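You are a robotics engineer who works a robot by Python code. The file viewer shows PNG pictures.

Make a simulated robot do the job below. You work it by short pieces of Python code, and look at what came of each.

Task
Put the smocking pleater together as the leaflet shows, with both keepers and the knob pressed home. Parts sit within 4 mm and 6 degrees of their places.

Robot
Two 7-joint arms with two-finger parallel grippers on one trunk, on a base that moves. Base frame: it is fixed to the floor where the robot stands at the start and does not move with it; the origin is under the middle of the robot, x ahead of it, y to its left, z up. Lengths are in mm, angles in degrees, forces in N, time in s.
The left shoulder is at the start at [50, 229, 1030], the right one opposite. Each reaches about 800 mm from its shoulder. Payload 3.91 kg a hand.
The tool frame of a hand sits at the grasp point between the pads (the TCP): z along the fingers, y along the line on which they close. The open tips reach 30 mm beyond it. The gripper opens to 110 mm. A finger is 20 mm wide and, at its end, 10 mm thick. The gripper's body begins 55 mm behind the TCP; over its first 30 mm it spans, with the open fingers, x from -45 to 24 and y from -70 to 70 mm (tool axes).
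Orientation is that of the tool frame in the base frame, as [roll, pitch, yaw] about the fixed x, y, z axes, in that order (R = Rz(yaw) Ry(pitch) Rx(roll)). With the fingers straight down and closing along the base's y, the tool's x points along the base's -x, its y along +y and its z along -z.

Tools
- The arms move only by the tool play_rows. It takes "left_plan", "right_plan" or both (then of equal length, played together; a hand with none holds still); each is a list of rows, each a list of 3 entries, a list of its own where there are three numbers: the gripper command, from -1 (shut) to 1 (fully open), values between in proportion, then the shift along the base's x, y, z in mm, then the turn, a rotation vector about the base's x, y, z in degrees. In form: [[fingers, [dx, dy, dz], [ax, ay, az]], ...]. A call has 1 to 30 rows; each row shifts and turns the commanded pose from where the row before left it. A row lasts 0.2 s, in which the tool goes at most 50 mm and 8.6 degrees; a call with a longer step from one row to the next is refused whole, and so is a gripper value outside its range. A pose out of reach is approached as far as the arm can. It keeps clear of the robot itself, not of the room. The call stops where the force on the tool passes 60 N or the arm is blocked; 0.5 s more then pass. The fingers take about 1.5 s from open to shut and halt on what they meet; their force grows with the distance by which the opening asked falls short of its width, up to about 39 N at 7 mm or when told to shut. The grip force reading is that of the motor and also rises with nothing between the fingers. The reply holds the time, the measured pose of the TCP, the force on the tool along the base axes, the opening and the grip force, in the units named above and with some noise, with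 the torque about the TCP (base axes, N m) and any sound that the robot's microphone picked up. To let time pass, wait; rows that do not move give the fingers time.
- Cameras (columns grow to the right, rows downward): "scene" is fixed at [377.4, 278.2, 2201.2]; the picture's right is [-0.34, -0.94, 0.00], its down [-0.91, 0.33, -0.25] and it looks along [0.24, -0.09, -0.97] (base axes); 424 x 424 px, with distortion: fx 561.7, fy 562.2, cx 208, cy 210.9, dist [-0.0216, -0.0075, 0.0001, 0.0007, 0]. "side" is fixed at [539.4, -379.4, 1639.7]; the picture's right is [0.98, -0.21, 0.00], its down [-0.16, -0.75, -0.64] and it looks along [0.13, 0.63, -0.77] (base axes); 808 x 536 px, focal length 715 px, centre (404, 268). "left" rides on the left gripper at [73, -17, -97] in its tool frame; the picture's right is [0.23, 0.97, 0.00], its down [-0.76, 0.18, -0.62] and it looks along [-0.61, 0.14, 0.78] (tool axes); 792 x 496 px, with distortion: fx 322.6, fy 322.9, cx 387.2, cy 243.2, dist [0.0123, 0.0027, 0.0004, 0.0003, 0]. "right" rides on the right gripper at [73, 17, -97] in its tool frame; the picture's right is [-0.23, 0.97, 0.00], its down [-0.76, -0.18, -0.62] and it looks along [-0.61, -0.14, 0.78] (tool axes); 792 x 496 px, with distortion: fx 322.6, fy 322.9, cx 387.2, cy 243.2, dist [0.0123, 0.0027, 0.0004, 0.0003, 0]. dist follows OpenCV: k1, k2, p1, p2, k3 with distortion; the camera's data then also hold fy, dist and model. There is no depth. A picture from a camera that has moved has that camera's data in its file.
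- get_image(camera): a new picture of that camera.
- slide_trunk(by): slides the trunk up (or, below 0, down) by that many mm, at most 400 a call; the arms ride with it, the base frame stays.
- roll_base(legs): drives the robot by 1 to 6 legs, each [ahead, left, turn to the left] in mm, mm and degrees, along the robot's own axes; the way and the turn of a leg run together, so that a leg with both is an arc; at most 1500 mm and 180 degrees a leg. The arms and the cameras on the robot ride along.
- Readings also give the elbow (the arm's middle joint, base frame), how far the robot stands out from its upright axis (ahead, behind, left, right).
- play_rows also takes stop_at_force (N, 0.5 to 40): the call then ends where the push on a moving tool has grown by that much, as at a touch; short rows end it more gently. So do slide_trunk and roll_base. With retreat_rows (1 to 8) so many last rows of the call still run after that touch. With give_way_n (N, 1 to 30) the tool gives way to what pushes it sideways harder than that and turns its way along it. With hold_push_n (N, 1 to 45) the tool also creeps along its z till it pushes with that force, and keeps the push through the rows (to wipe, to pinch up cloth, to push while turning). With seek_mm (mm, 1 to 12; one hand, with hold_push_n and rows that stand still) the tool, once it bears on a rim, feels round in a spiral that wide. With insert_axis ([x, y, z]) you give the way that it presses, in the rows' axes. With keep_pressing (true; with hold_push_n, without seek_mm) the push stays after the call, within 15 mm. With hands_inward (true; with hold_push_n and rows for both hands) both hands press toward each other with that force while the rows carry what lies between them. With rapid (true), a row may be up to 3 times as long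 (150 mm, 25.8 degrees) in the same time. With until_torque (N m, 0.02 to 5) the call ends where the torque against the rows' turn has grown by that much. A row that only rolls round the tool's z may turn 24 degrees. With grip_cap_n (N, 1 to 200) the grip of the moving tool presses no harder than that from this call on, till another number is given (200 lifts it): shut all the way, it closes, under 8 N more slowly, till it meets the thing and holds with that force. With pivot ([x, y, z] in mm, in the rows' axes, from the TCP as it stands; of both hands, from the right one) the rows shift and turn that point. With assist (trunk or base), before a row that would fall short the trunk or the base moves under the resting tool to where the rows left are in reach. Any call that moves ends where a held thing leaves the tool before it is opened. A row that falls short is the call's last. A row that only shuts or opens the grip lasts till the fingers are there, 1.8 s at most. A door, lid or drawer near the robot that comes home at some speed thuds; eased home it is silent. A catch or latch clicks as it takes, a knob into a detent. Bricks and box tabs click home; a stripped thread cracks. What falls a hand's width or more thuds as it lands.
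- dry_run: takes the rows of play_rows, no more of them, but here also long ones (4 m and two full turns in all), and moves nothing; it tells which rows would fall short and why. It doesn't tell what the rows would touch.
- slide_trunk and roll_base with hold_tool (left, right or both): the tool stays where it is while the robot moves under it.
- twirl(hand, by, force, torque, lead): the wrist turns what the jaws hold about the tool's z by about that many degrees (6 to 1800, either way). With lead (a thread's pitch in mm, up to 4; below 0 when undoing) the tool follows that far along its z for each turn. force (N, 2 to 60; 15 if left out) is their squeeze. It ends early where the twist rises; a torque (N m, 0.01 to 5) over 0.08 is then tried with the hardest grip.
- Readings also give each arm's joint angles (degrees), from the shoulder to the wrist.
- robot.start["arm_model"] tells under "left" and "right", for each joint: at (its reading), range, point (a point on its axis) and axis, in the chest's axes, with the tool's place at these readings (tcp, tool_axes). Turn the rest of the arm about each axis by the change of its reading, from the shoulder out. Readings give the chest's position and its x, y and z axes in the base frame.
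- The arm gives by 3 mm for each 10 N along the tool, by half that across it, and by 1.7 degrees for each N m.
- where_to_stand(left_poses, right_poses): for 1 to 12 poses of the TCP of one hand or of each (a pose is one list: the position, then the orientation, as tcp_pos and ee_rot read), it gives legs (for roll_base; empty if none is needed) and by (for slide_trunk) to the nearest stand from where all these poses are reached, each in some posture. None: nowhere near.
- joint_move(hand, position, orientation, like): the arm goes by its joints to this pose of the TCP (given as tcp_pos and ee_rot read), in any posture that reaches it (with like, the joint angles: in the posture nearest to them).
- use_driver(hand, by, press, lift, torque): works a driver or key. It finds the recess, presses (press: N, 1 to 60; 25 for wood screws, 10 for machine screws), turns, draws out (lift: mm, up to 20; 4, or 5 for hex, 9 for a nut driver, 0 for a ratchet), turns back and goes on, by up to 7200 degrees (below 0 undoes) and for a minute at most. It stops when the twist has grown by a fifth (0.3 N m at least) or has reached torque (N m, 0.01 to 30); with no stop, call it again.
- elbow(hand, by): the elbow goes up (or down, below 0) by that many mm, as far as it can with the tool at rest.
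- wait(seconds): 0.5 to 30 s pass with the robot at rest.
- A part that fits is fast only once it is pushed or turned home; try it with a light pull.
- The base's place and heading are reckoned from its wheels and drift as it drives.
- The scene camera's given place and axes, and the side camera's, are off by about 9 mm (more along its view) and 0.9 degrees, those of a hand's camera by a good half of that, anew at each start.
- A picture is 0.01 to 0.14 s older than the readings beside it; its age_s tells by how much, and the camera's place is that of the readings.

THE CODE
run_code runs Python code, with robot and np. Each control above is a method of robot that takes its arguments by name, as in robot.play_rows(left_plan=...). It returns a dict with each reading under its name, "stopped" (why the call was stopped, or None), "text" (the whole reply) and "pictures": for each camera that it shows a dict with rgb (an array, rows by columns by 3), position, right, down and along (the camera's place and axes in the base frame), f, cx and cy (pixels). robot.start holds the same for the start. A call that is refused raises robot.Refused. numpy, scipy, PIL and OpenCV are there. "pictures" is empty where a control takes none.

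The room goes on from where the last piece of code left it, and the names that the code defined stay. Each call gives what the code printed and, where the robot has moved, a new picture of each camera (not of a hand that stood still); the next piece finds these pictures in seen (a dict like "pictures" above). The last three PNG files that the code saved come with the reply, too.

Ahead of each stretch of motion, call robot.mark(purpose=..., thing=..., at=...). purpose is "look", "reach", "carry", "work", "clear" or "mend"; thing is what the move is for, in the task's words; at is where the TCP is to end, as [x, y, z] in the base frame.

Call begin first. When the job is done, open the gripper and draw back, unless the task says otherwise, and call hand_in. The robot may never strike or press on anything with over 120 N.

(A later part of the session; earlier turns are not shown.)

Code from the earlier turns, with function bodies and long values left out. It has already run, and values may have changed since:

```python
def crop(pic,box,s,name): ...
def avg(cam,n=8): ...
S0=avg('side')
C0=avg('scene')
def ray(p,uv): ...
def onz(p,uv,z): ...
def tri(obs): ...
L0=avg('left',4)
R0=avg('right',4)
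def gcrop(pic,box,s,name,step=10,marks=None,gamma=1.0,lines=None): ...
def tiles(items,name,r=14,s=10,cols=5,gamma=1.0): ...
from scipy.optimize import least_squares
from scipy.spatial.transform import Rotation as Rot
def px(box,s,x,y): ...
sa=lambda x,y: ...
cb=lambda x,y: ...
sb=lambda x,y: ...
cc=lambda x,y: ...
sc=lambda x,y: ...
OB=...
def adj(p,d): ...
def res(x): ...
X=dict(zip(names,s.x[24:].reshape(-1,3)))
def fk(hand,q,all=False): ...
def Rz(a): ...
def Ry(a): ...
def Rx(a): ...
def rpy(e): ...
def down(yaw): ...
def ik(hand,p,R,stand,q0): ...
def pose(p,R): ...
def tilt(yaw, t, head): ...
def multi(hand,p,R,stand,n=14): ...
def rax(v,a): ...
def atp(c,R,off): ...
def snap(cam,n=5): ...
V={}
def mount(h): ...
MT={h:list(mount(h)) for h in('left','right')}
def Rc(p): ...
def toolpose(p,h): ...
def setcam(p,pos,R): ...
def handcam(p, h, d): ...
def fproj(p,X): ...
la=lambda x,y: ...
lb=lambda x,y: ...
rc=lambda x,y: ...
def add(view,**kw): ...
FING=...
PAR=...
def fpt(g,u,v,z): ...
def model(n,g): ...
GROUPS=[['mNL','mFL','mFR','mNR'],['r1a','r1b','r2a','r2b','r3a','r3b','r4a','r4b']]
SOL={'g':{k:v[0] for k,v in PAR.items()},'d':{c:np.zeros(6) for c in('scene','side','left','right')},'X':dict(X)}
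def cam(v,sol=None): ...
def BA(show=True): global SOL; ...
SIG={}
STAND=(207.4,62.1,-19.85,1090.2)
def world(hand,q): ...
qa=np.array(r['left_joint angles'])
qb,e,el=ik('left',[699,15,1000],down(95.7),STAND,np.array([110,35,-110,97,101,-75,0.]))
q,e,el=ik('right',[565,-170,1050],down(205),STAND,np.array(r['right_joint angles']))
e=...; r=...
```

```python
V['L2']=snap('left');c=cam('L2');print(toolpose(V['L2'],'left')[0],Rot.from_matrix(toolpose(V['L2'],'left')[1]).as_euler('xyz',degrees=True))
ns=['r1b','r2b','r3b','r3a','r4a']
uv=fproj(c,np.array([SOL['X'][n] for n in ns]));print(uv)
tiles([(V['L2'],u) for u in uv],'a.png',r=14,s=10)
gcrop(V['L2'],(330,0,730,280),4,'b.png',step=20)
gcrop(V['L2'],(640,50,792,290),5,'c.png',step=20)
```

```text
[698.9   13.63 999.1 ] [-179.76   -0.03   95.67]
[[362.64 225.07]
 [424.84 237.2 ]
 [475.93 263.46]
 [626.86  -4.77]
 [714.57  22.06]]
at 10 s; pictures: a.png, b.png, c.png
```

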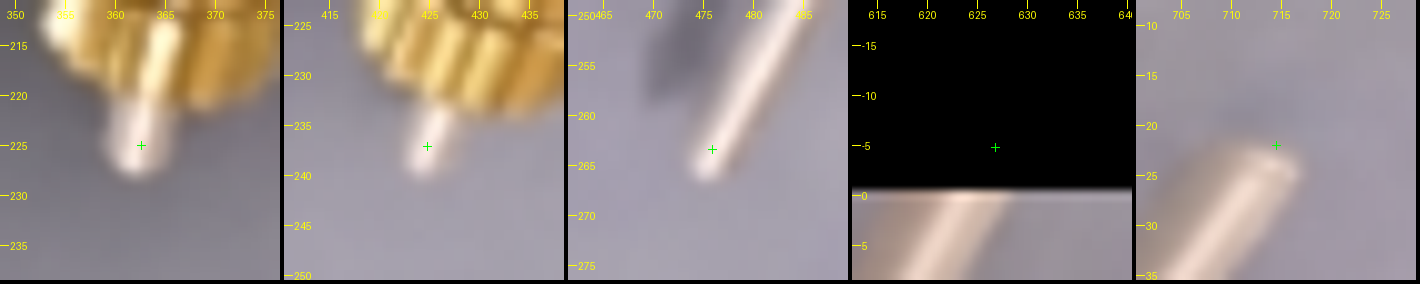

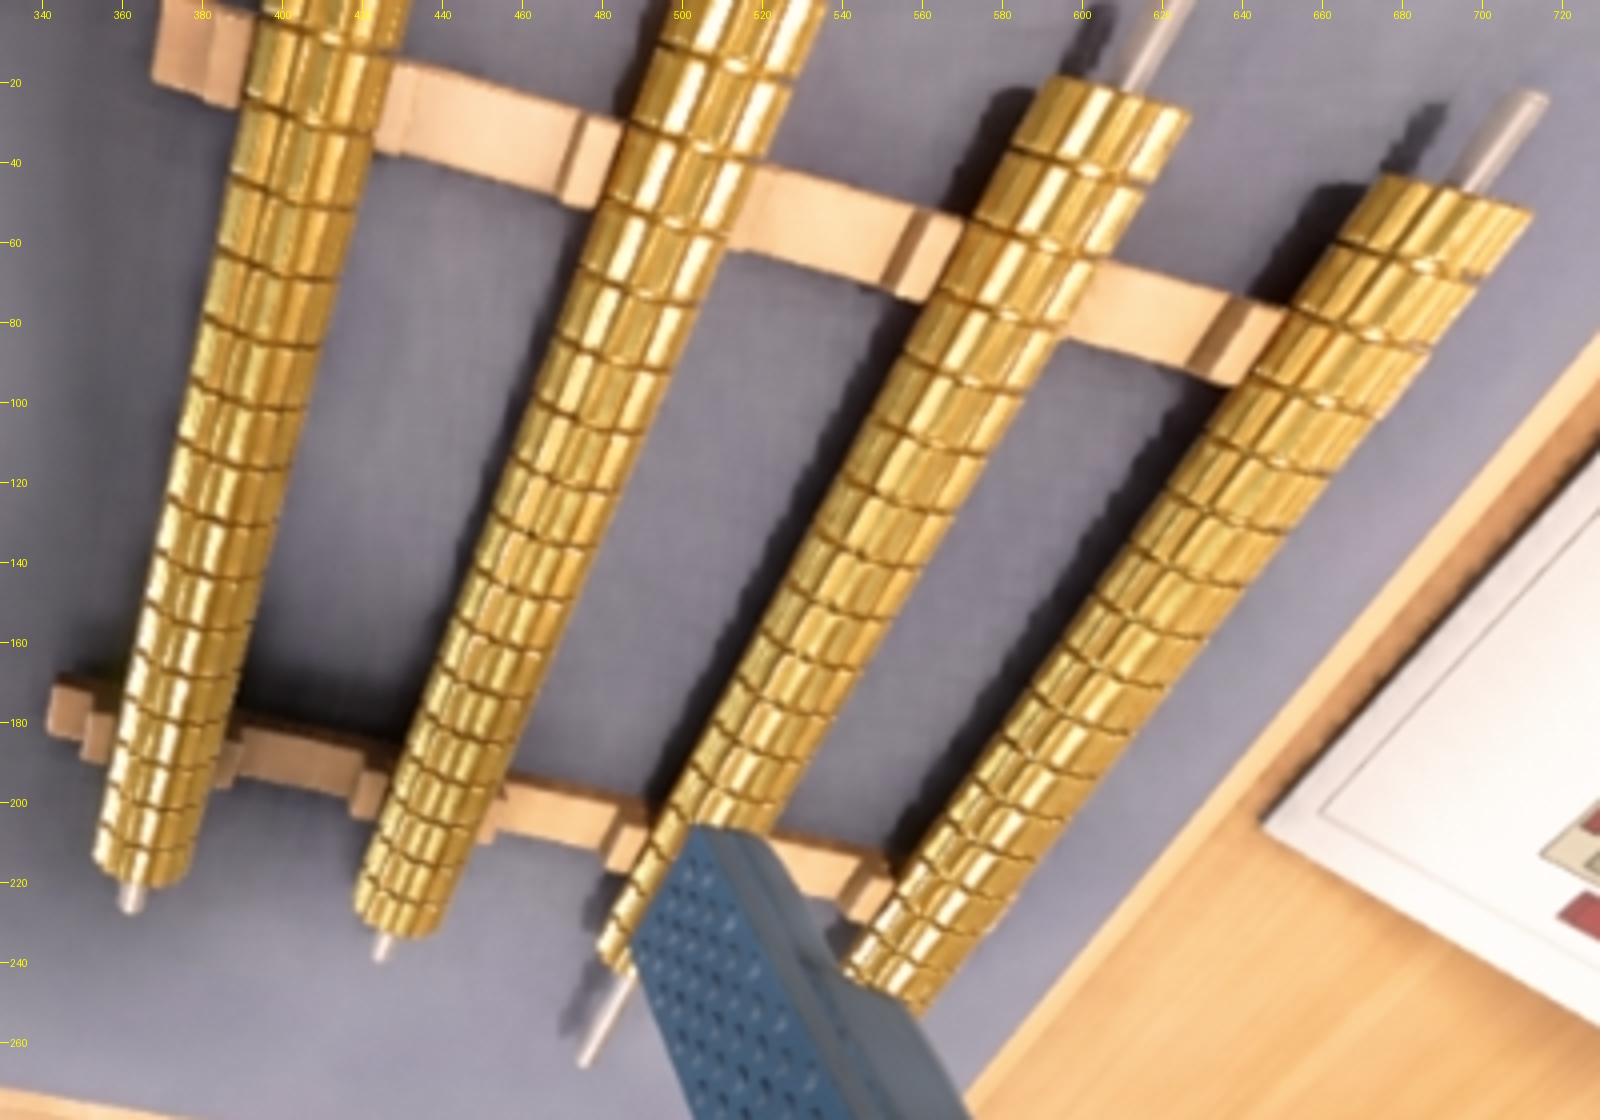

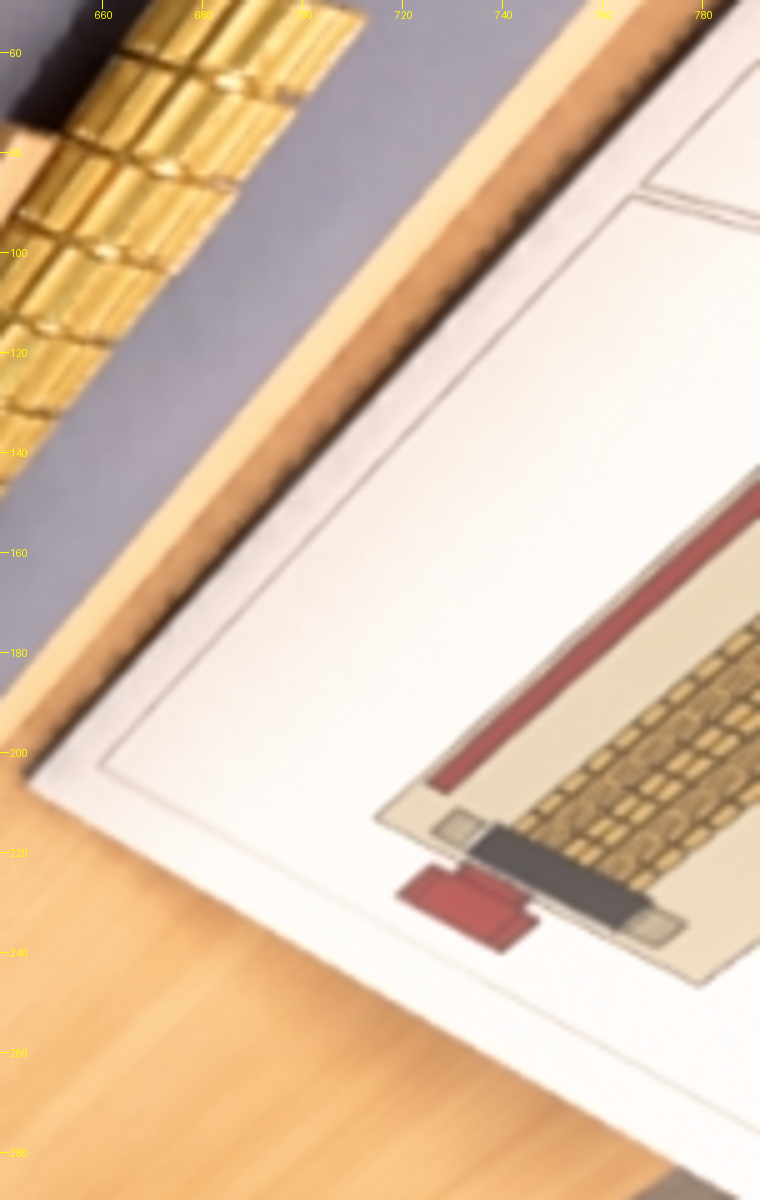

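```python
add('L2',r1b=(361.7,226.2),r2b=(424.3,238.5),r3b=(475.3,264.7),r4a=(713.3,23.3))
SIG['L2']=.5
for n in('r1a','r2a','r3a','r4a'):OB[n].pop('S')
BA()
def circ(c,a,r,n=24):
    a=np.array(a,float)/np.linalg.norm(a);u=np.cross(a,[0,0,1.]) if abs(a[2])<.9 else np.array([1.,0,0]);u-=a*(u@a);u/=np.linalg.norm(u);w=np.cross(a,u)
    t=np.linspace(0,2*np.pi,n+1)[:,None];return np.array(c)+r*(np.cos(t)*u+np.sin(t)*w)
def cyl(c,A,B,r):
    a=(B-A)/np.linalg.norm(B-A);n=np.cross(a,A-c['position']);n/=np.linalg.norm(n)
    return [fproj(c,circ(A,a,r)),fproj(c,circ(B,a,r))]+[fproj(c,np.linspace(A+s*n*r,B+s*n*r,8)) for s in(1,-1)]
RB=86.5;RR=10.
def roller_lines(c,C,a,long=False):
    return cyl(c,C-a*RB,C+a*RB,RR)+cyl(c,C-a*99.5,C-a*RB,2.5)+cyl(c,C+a*RB,C+a*(119 if long else 99.5),2.5)
def rollers():
    out={}
    for i in'1234':
        A,B=SOL['X']['r'+i+'a'],SOL['X']['r'+i+'b'];Ln=np.linalg.norm(B-A);a=(B-A)/Ln
        out[i]=((A+B)/2 if i!='3' else A+a*99.5,a,Ln)
    return out
RO=rollers()
for i in RO: print(i,RO[i][0],np.degrees(np.arctan2(RO[i][1][1],RO[i][1][0])),RO[i][2])
for v,box,s,nm in(('L2',(330,0,730,280),4,'a.png'),('S',(420,295,660,490),6,'b.png'),('L1',(205,90,395,255),7,'c.png')):
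    c=cam(v);gcrop(V[v],box,s,nm,step=20,lines=sum([roller_lines(c,RO[i][0],RO[i][1],i=='3') for i in RO],[]))
```

```text
cost 41.4 251
{'fx': (782.7, 0.68), 'fy': (207.06, 0.55), 'fyaw': (11.1, 0.14), 'pl': (104.71, 0.3), 'pw': (54.93, 0.24), 'pz': (850.76, 1.31), 'ci': (88.3, 0.28), 'co': (99.67, 0.28), 'cz': (908.47, 1.25), 'cv': (0.13, 0.26), 'wt': (28.43, 0.18), 'wb': (37.74, 0.23), 'hw': (9.64, 0.18), 'zt': (29.83, 0.68), 'dx': (-1.19, 0.7), 'dy': (1.06, 1.07), 'dyaw': (0.09, 0.08), 'sv': (10.5, 5.0), 'sz': (873.0, 9.0)}
scene [ 4.51 -2.54 -6.04 -0.94  0.44 -0.41] +- [4.93 4.67 2.99 0.19 0.21 0.13]
side [-1.01 -6.67 -5.76 -0.22  0.74  0.04] +- [2.02 1.59 2.18 0.11 0.12 0.13]
left [ 2.09  0.52 -3.15  0.34 -0.05 -0.58] +- [0.41 0.36 0.82 0.06 0.07 0.12]
right [-3.48 -5.84  3.41  0.08  0.3   0.01] +- [0.39 0.36 0.81 0.08 0.08 0.12]
mNL [492.55 559.97 837.81]; mFL [873.88 599.31 837.8 ]; mFR [ 952.17 -141.33  837.79]; mNR [ 570.97 -181.63  837.82]; r1a [688.83 113.9  857.35]; r1b [708.29 -84.33 857.43]; r2a [747.84 120.31 857.35]; r2b [767.79 -78.05 857.4 ]; r3a [807.62 126.59 857.39]; r3b [829.3  -91.34 857.38]; r4a [866.99 132.67 857.36]; r4b [886.8  -65.38 857.41]; knob [626.12  87.79 861.23]; k1 [828.16 342.53 861.18]; k2 [526.07 495.28 861.87]; 
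worst [('R1', '(-1, -1)', [1.1, 0.0]), ('L', 'fNB', [-0.9, 0.1]), ('R1', 'mFR', [-0.8, 0.1]), ('L1', 'cNobF', [-0.2, -0.8]), ('L1', 'cFitB', [-0.8, 0.0]), ('R1', '(-1, 1)', [-0.2, -0.7]), ('R1', '(1, 1)', [-0.1, 0.6]), ('S', 'cFitF', [0.6, 0.1]), ('L1', '(1, -1)', [0.6, -0.1]), ('L1', 'cFotF', [0.4, -0.4])]
1 [698.56  14.79 857.39] -84.39307168915906 199.17703314325797
2 [757.81  21.13 857.38] -84.25680012722349 199.36825389646393
3 [817.47  27.58 857.38] -84.3186511140859 219.00490647970523
4 [876.9   33.64 857.38] -84.28738813803724 199.0402621515206
at 10 s; pictures: a.png, b.png, c.png
```

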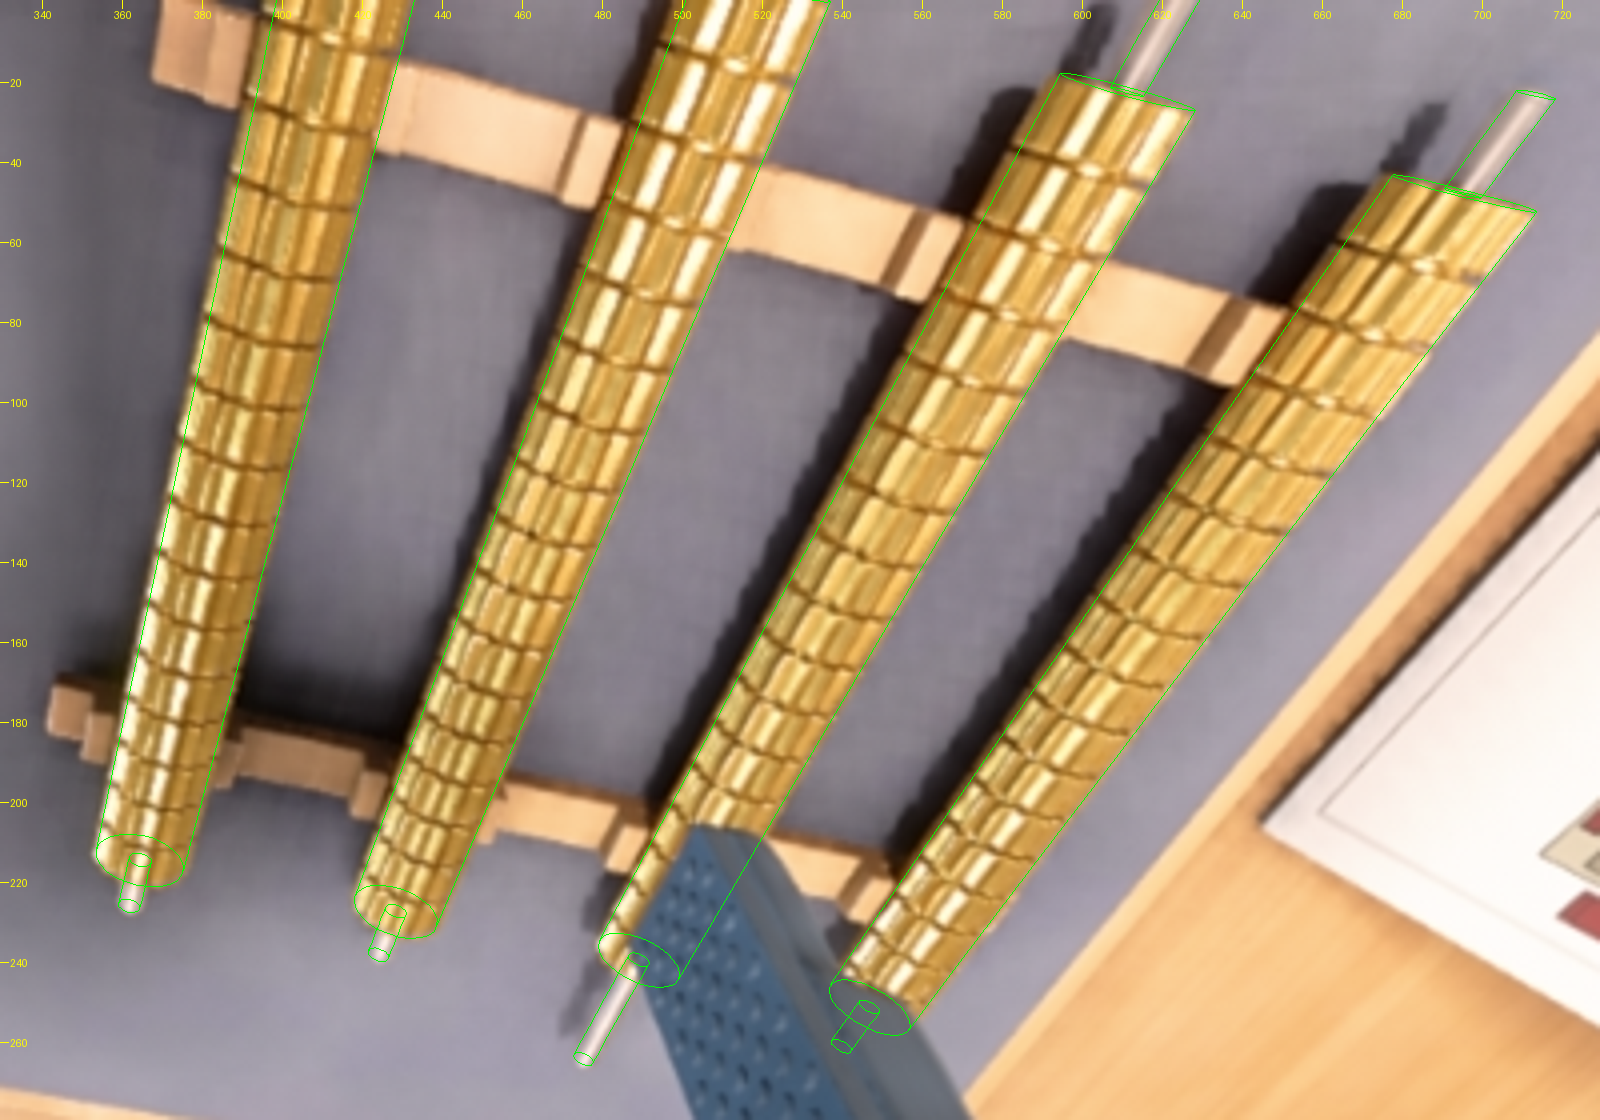

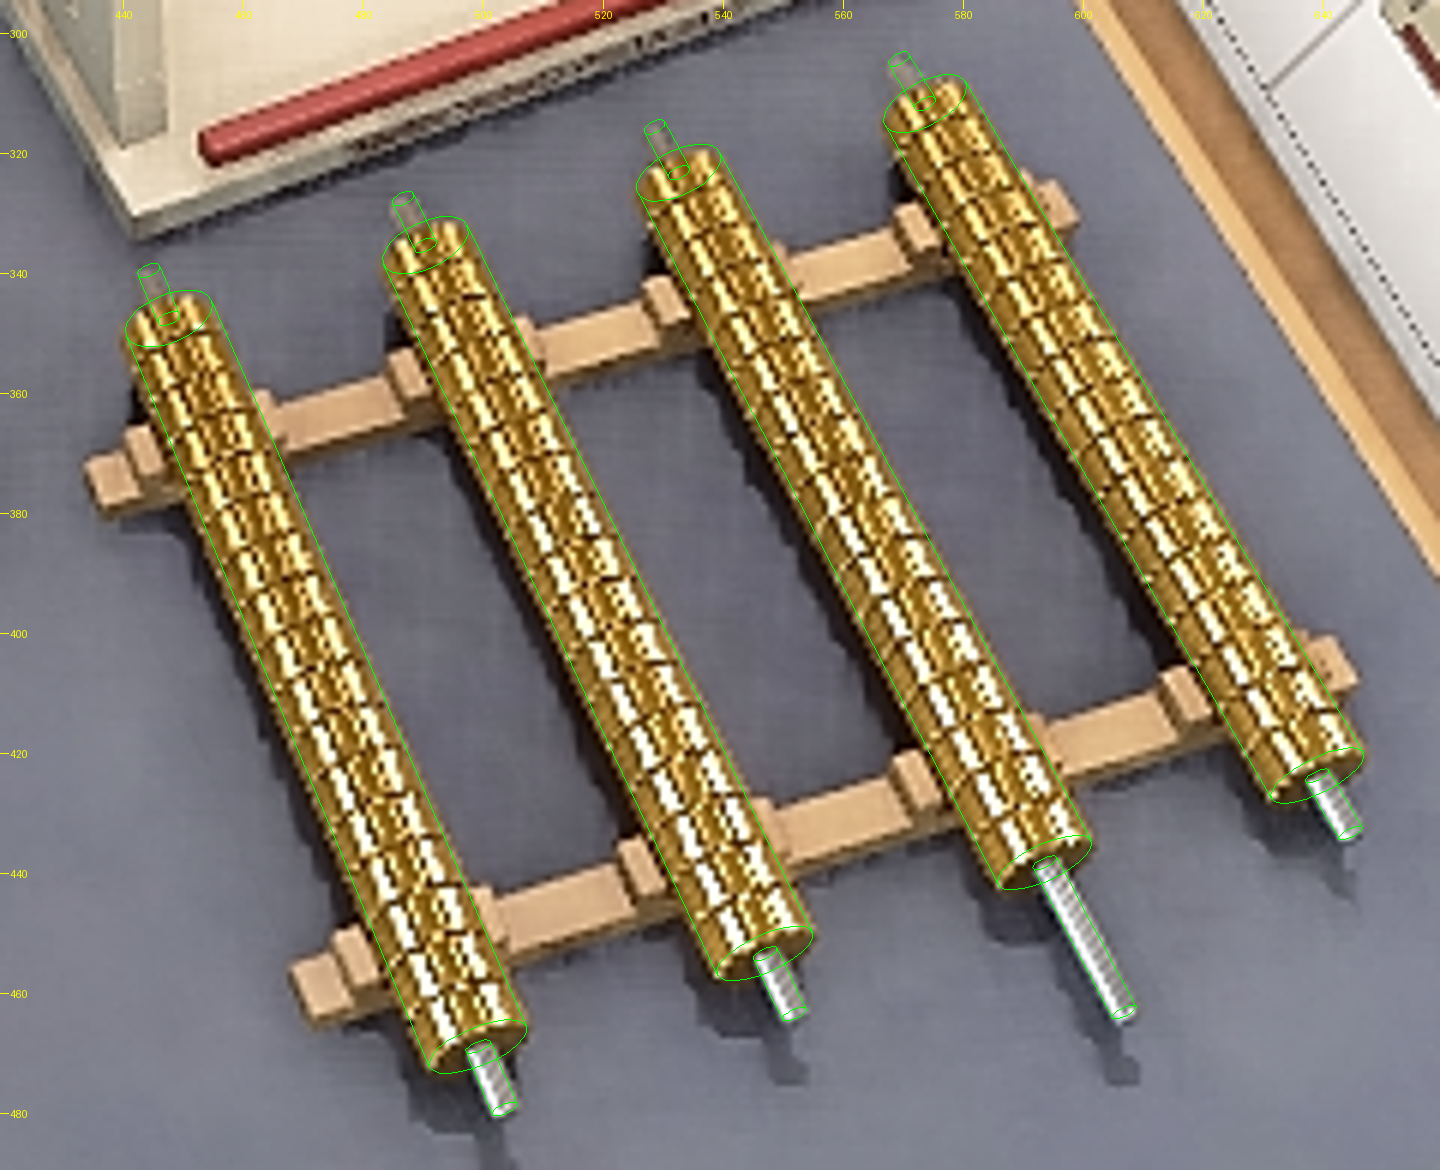

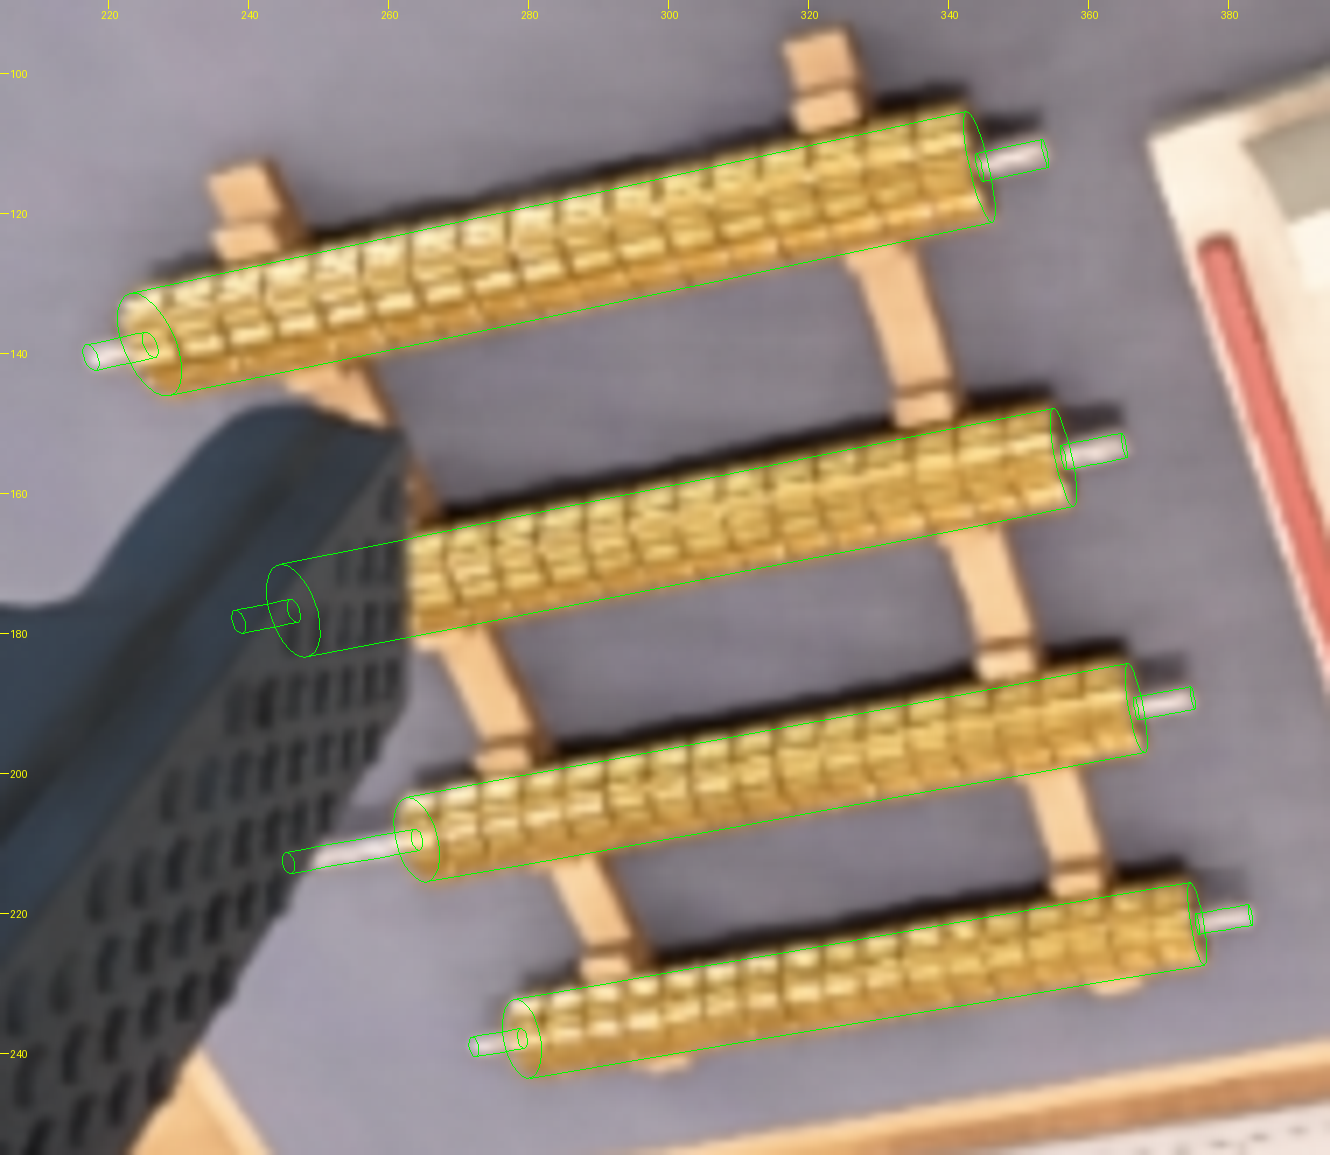

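```python
from scipy.spatial.transform import Slerp
from scipy.interpolate import PchipInterpolator
def cur(h):
    p=robot.get_image(camera=h)['pictures'][h];return toolpose(p,h)
def gw(w): return float(np.clip(w/55-1,-1,1))
def path(start,wps,vmax=40,amax=7,n=None,ease=True):
    # wps: (position, R, opening); smooth path through them, eased at both ends
    Ps=np.array([start[0]]+[np.array(w[0],float) for w in wps]);Rs=Rot.from_matrix(np.array([start[1]]+[w[1] for w in wps]))
    seg=[max(np.linalg.norm(Ps[i+1]-Ps[i])/vmax,np.degrees((Rs[i+1]*Rs[i].inv()).magnitude())/amax,.3) for i in range(len(wps))]
    seg=[s*(w[3] if len(w)>3 else 1) for s,w in zip(seg,wps)]
    tt=np.r_[0,np.cumsum(seg)];N=n or int(np.ceil(tt[-1]+(1.5 if ease else 0)))
    fp=PchipInterpolator(tt,Ps) if len(wps)>1 else (lambda t:Ps[0]+np.outer(t/tt[-1],Ps[1]-Ps[0]))
    sl=Slerp(tt,Rs)
    while True:
        w=np.ones(N)
        if ease and N>=4: w[0]=.45;w[-1]=.3;w[-2]=.7
        t=np.clip(np.r_[0,np.cumsum(w)]/w.sum()*tt[-1],0,tt[-1])
        p=fp(t);R=sl(t);dp=np.diff(p,axis=0);dr=np.degrees((R[1:]*R[:-1].inv()).as_rotvec())
        if np.linalg.norm(dp,axis=1).max()<49 and np.linalg.norm(dr,axis=1).max()<8.4:break
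        N+=1
    g=[gw(wps[min(len(wps)-1,int(np.searchsorted(tt,x-1e-9))-1)][2]) for x in t[1:]]
    return [[g[i],[float(x) for x in dp[i]],[float(x) for x in dr[i]]] for i in range(N)]
def still(w,n=1): return [[gw(w),[0,0,0],[0,0,0]] for _ in range(n)]
LOG=[]
def rep(r,hs=('left',)):
    s='t %.1f stopped=%s'%(r['t'],r['stopped'])
    for h in hs:
        T,R=cur(h);LOG.append((h,T,R,np.array(r[h+'_tcp_pos']),rpy(r[h+'_ee_rot'])))
        s+='\n %s %s rpy %s (read %s) F %s M %s w %.1f g %.1f q %s'%(h,T,Rot.from_matrix(R).as_euler('xyz',degrees=True),r[h+'_tcp_pos'],r[h+'_contact_force'],r[h+'_ft_torque'],r[h+'_gripper_width'],r[h+'_grasp_force'],r[h+'_joint angles'])
    known=('t:','left_tcp','left_ee','left_con','left_ft','left_gr','left_joint','left_elbow','right_tcp','right_ee','right_con','right_ft','right_gr','right_joint','right_elbow','trunk travel','robot x','stands out','chest')
    print(s,'| chest z',r['chest position'][2],'\n',[l for l in r['text'].split('\n') if not l.startswith(known)])
RYAW=95.68
G1=np.array([698.7,14.9,877.0])
lp=path(cur('left'),[(G1+[0,0,45],down(RYAW),44),(G1,down(RYAW),44,1.8)],n=7)
rp=path(cur('right'),[([560,-175,1050],down(200),110)],n=len(lp))
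print(len(lp),len(rp),robot.dry_run(left_plan=lp,right_plan=rp)['text'])
robot.mark(purpose='reach',thing='first roller',at=G1.tolist())
r=robot.play_rows(left_plan=lp,right_plan=rp);rep(r,('left','right'))
```

```text
7 7 every row is in reach
t 12.0 stopped=None
 left [699.21  15.97 877.69] rpy [179.82  -0.05  95.52] (read [700.1, 17.2, 877.5]) F [-0.4, -0.7, -0.5] M [-0.01, 0.0, 0.01] w 44.5 g 0.1 q [105.0, 29.4, -114.4, 95.3, 101.9, -72.4, -3.3]
 right [ 559.72 -175.04 1051.63] rpy [-179.77    0.05 -160.07] (read [559.1, -175.7, 1051.0]) F [0.3, -0.6, -0.2] M [0.03, 0.03, 0.0] w 109.8 g 0.0 q [115.6, 32.8, -93.7, 103.2, -66.8, 95.2, -148.9] | chest z 1090.6 
 ["left joints allow a turn about the tool's z of: [170.0, -190.0]", "right joints allow a turn about the tool's z of: [350.0, -20.0]"]
at 12 s; pictures: scene, right, left, side
```

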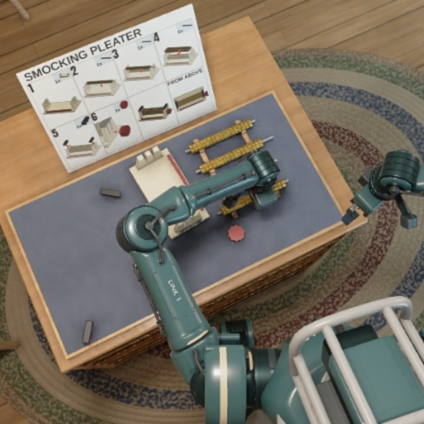

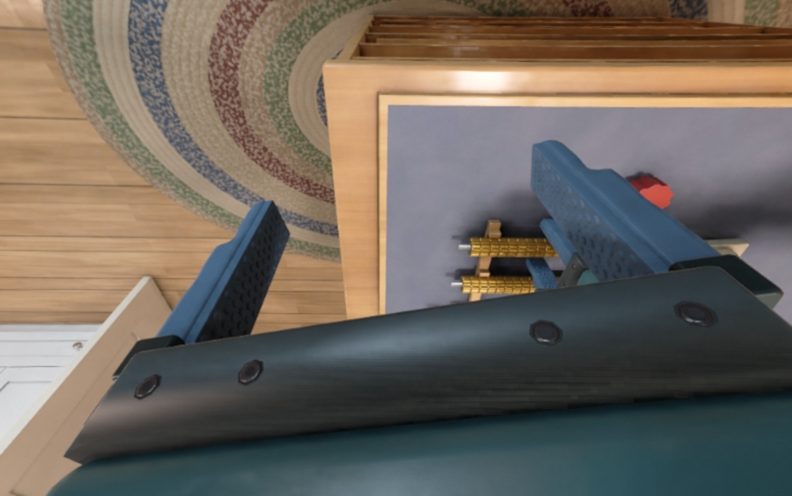

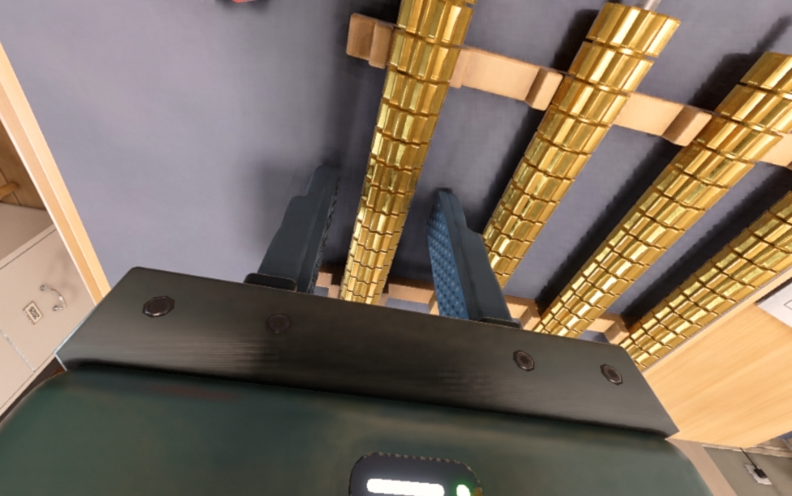

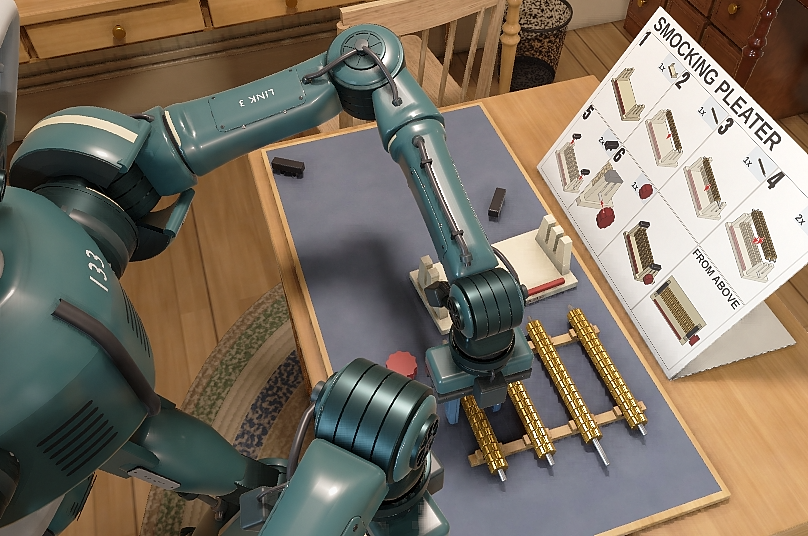

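```python
V['L3']=snap('left');V['R2']=snap('right');c=cam('L3')
def grooves(c,C,a,r=10):
    out=[]
    for k in range(-8,9):
        P_=circ(C+a*(k*10+5) if False else C+a*k*10,a,r);n=(P_-P_.mean(0));vis=((c['position']-P_)*n).sum(1)>0
        out+=[fproj(c,P_[i:i+2]) for i in range(len(P_)-1) if vis[i] and vis[i+1]]
    return out
def finger_lines(c,T,R,w):
    g=SOL['g'];return [fproj(c,np.array([T+R@[a*g['hw'],b*w/2,z] for a,z in((1,10),(1,g['zt']),(-1,g['zt']),(-1,10))])) for b in(1,-1)]
T,R=toolpose(V['L3'],'left')
gcrop(V['L3'],(300,0,792,340),3.4,'a.png',step=20,lines=sum([roller_lines(c,RO[i][0],RO[i][1],i=='3') for i in '123'],[])+finger_lines(c,T,R,44.5)+grooves(c,RO['1'][0],RO['1'][1]))
gcrop(V['L3'],(300,0,792,340),3.4,'b.png',step=20)
c=cam('R2');T,R=toolpose(V['L3'],'left')
gcrop(V['R2'],(370,80,792,320),4,'c.png',step=20,lines=sum([roller_lines(c,RO[i][0],RO[i][1],i=='3') for i in '12'],[]),marks=fproj(c,np.array([SOL['X']['mNR'],SOL['X']['knob'],model('fNF',SOL['g'])])))
```

```text
at 12 s; pictures: a.png, b.png, c.png
```

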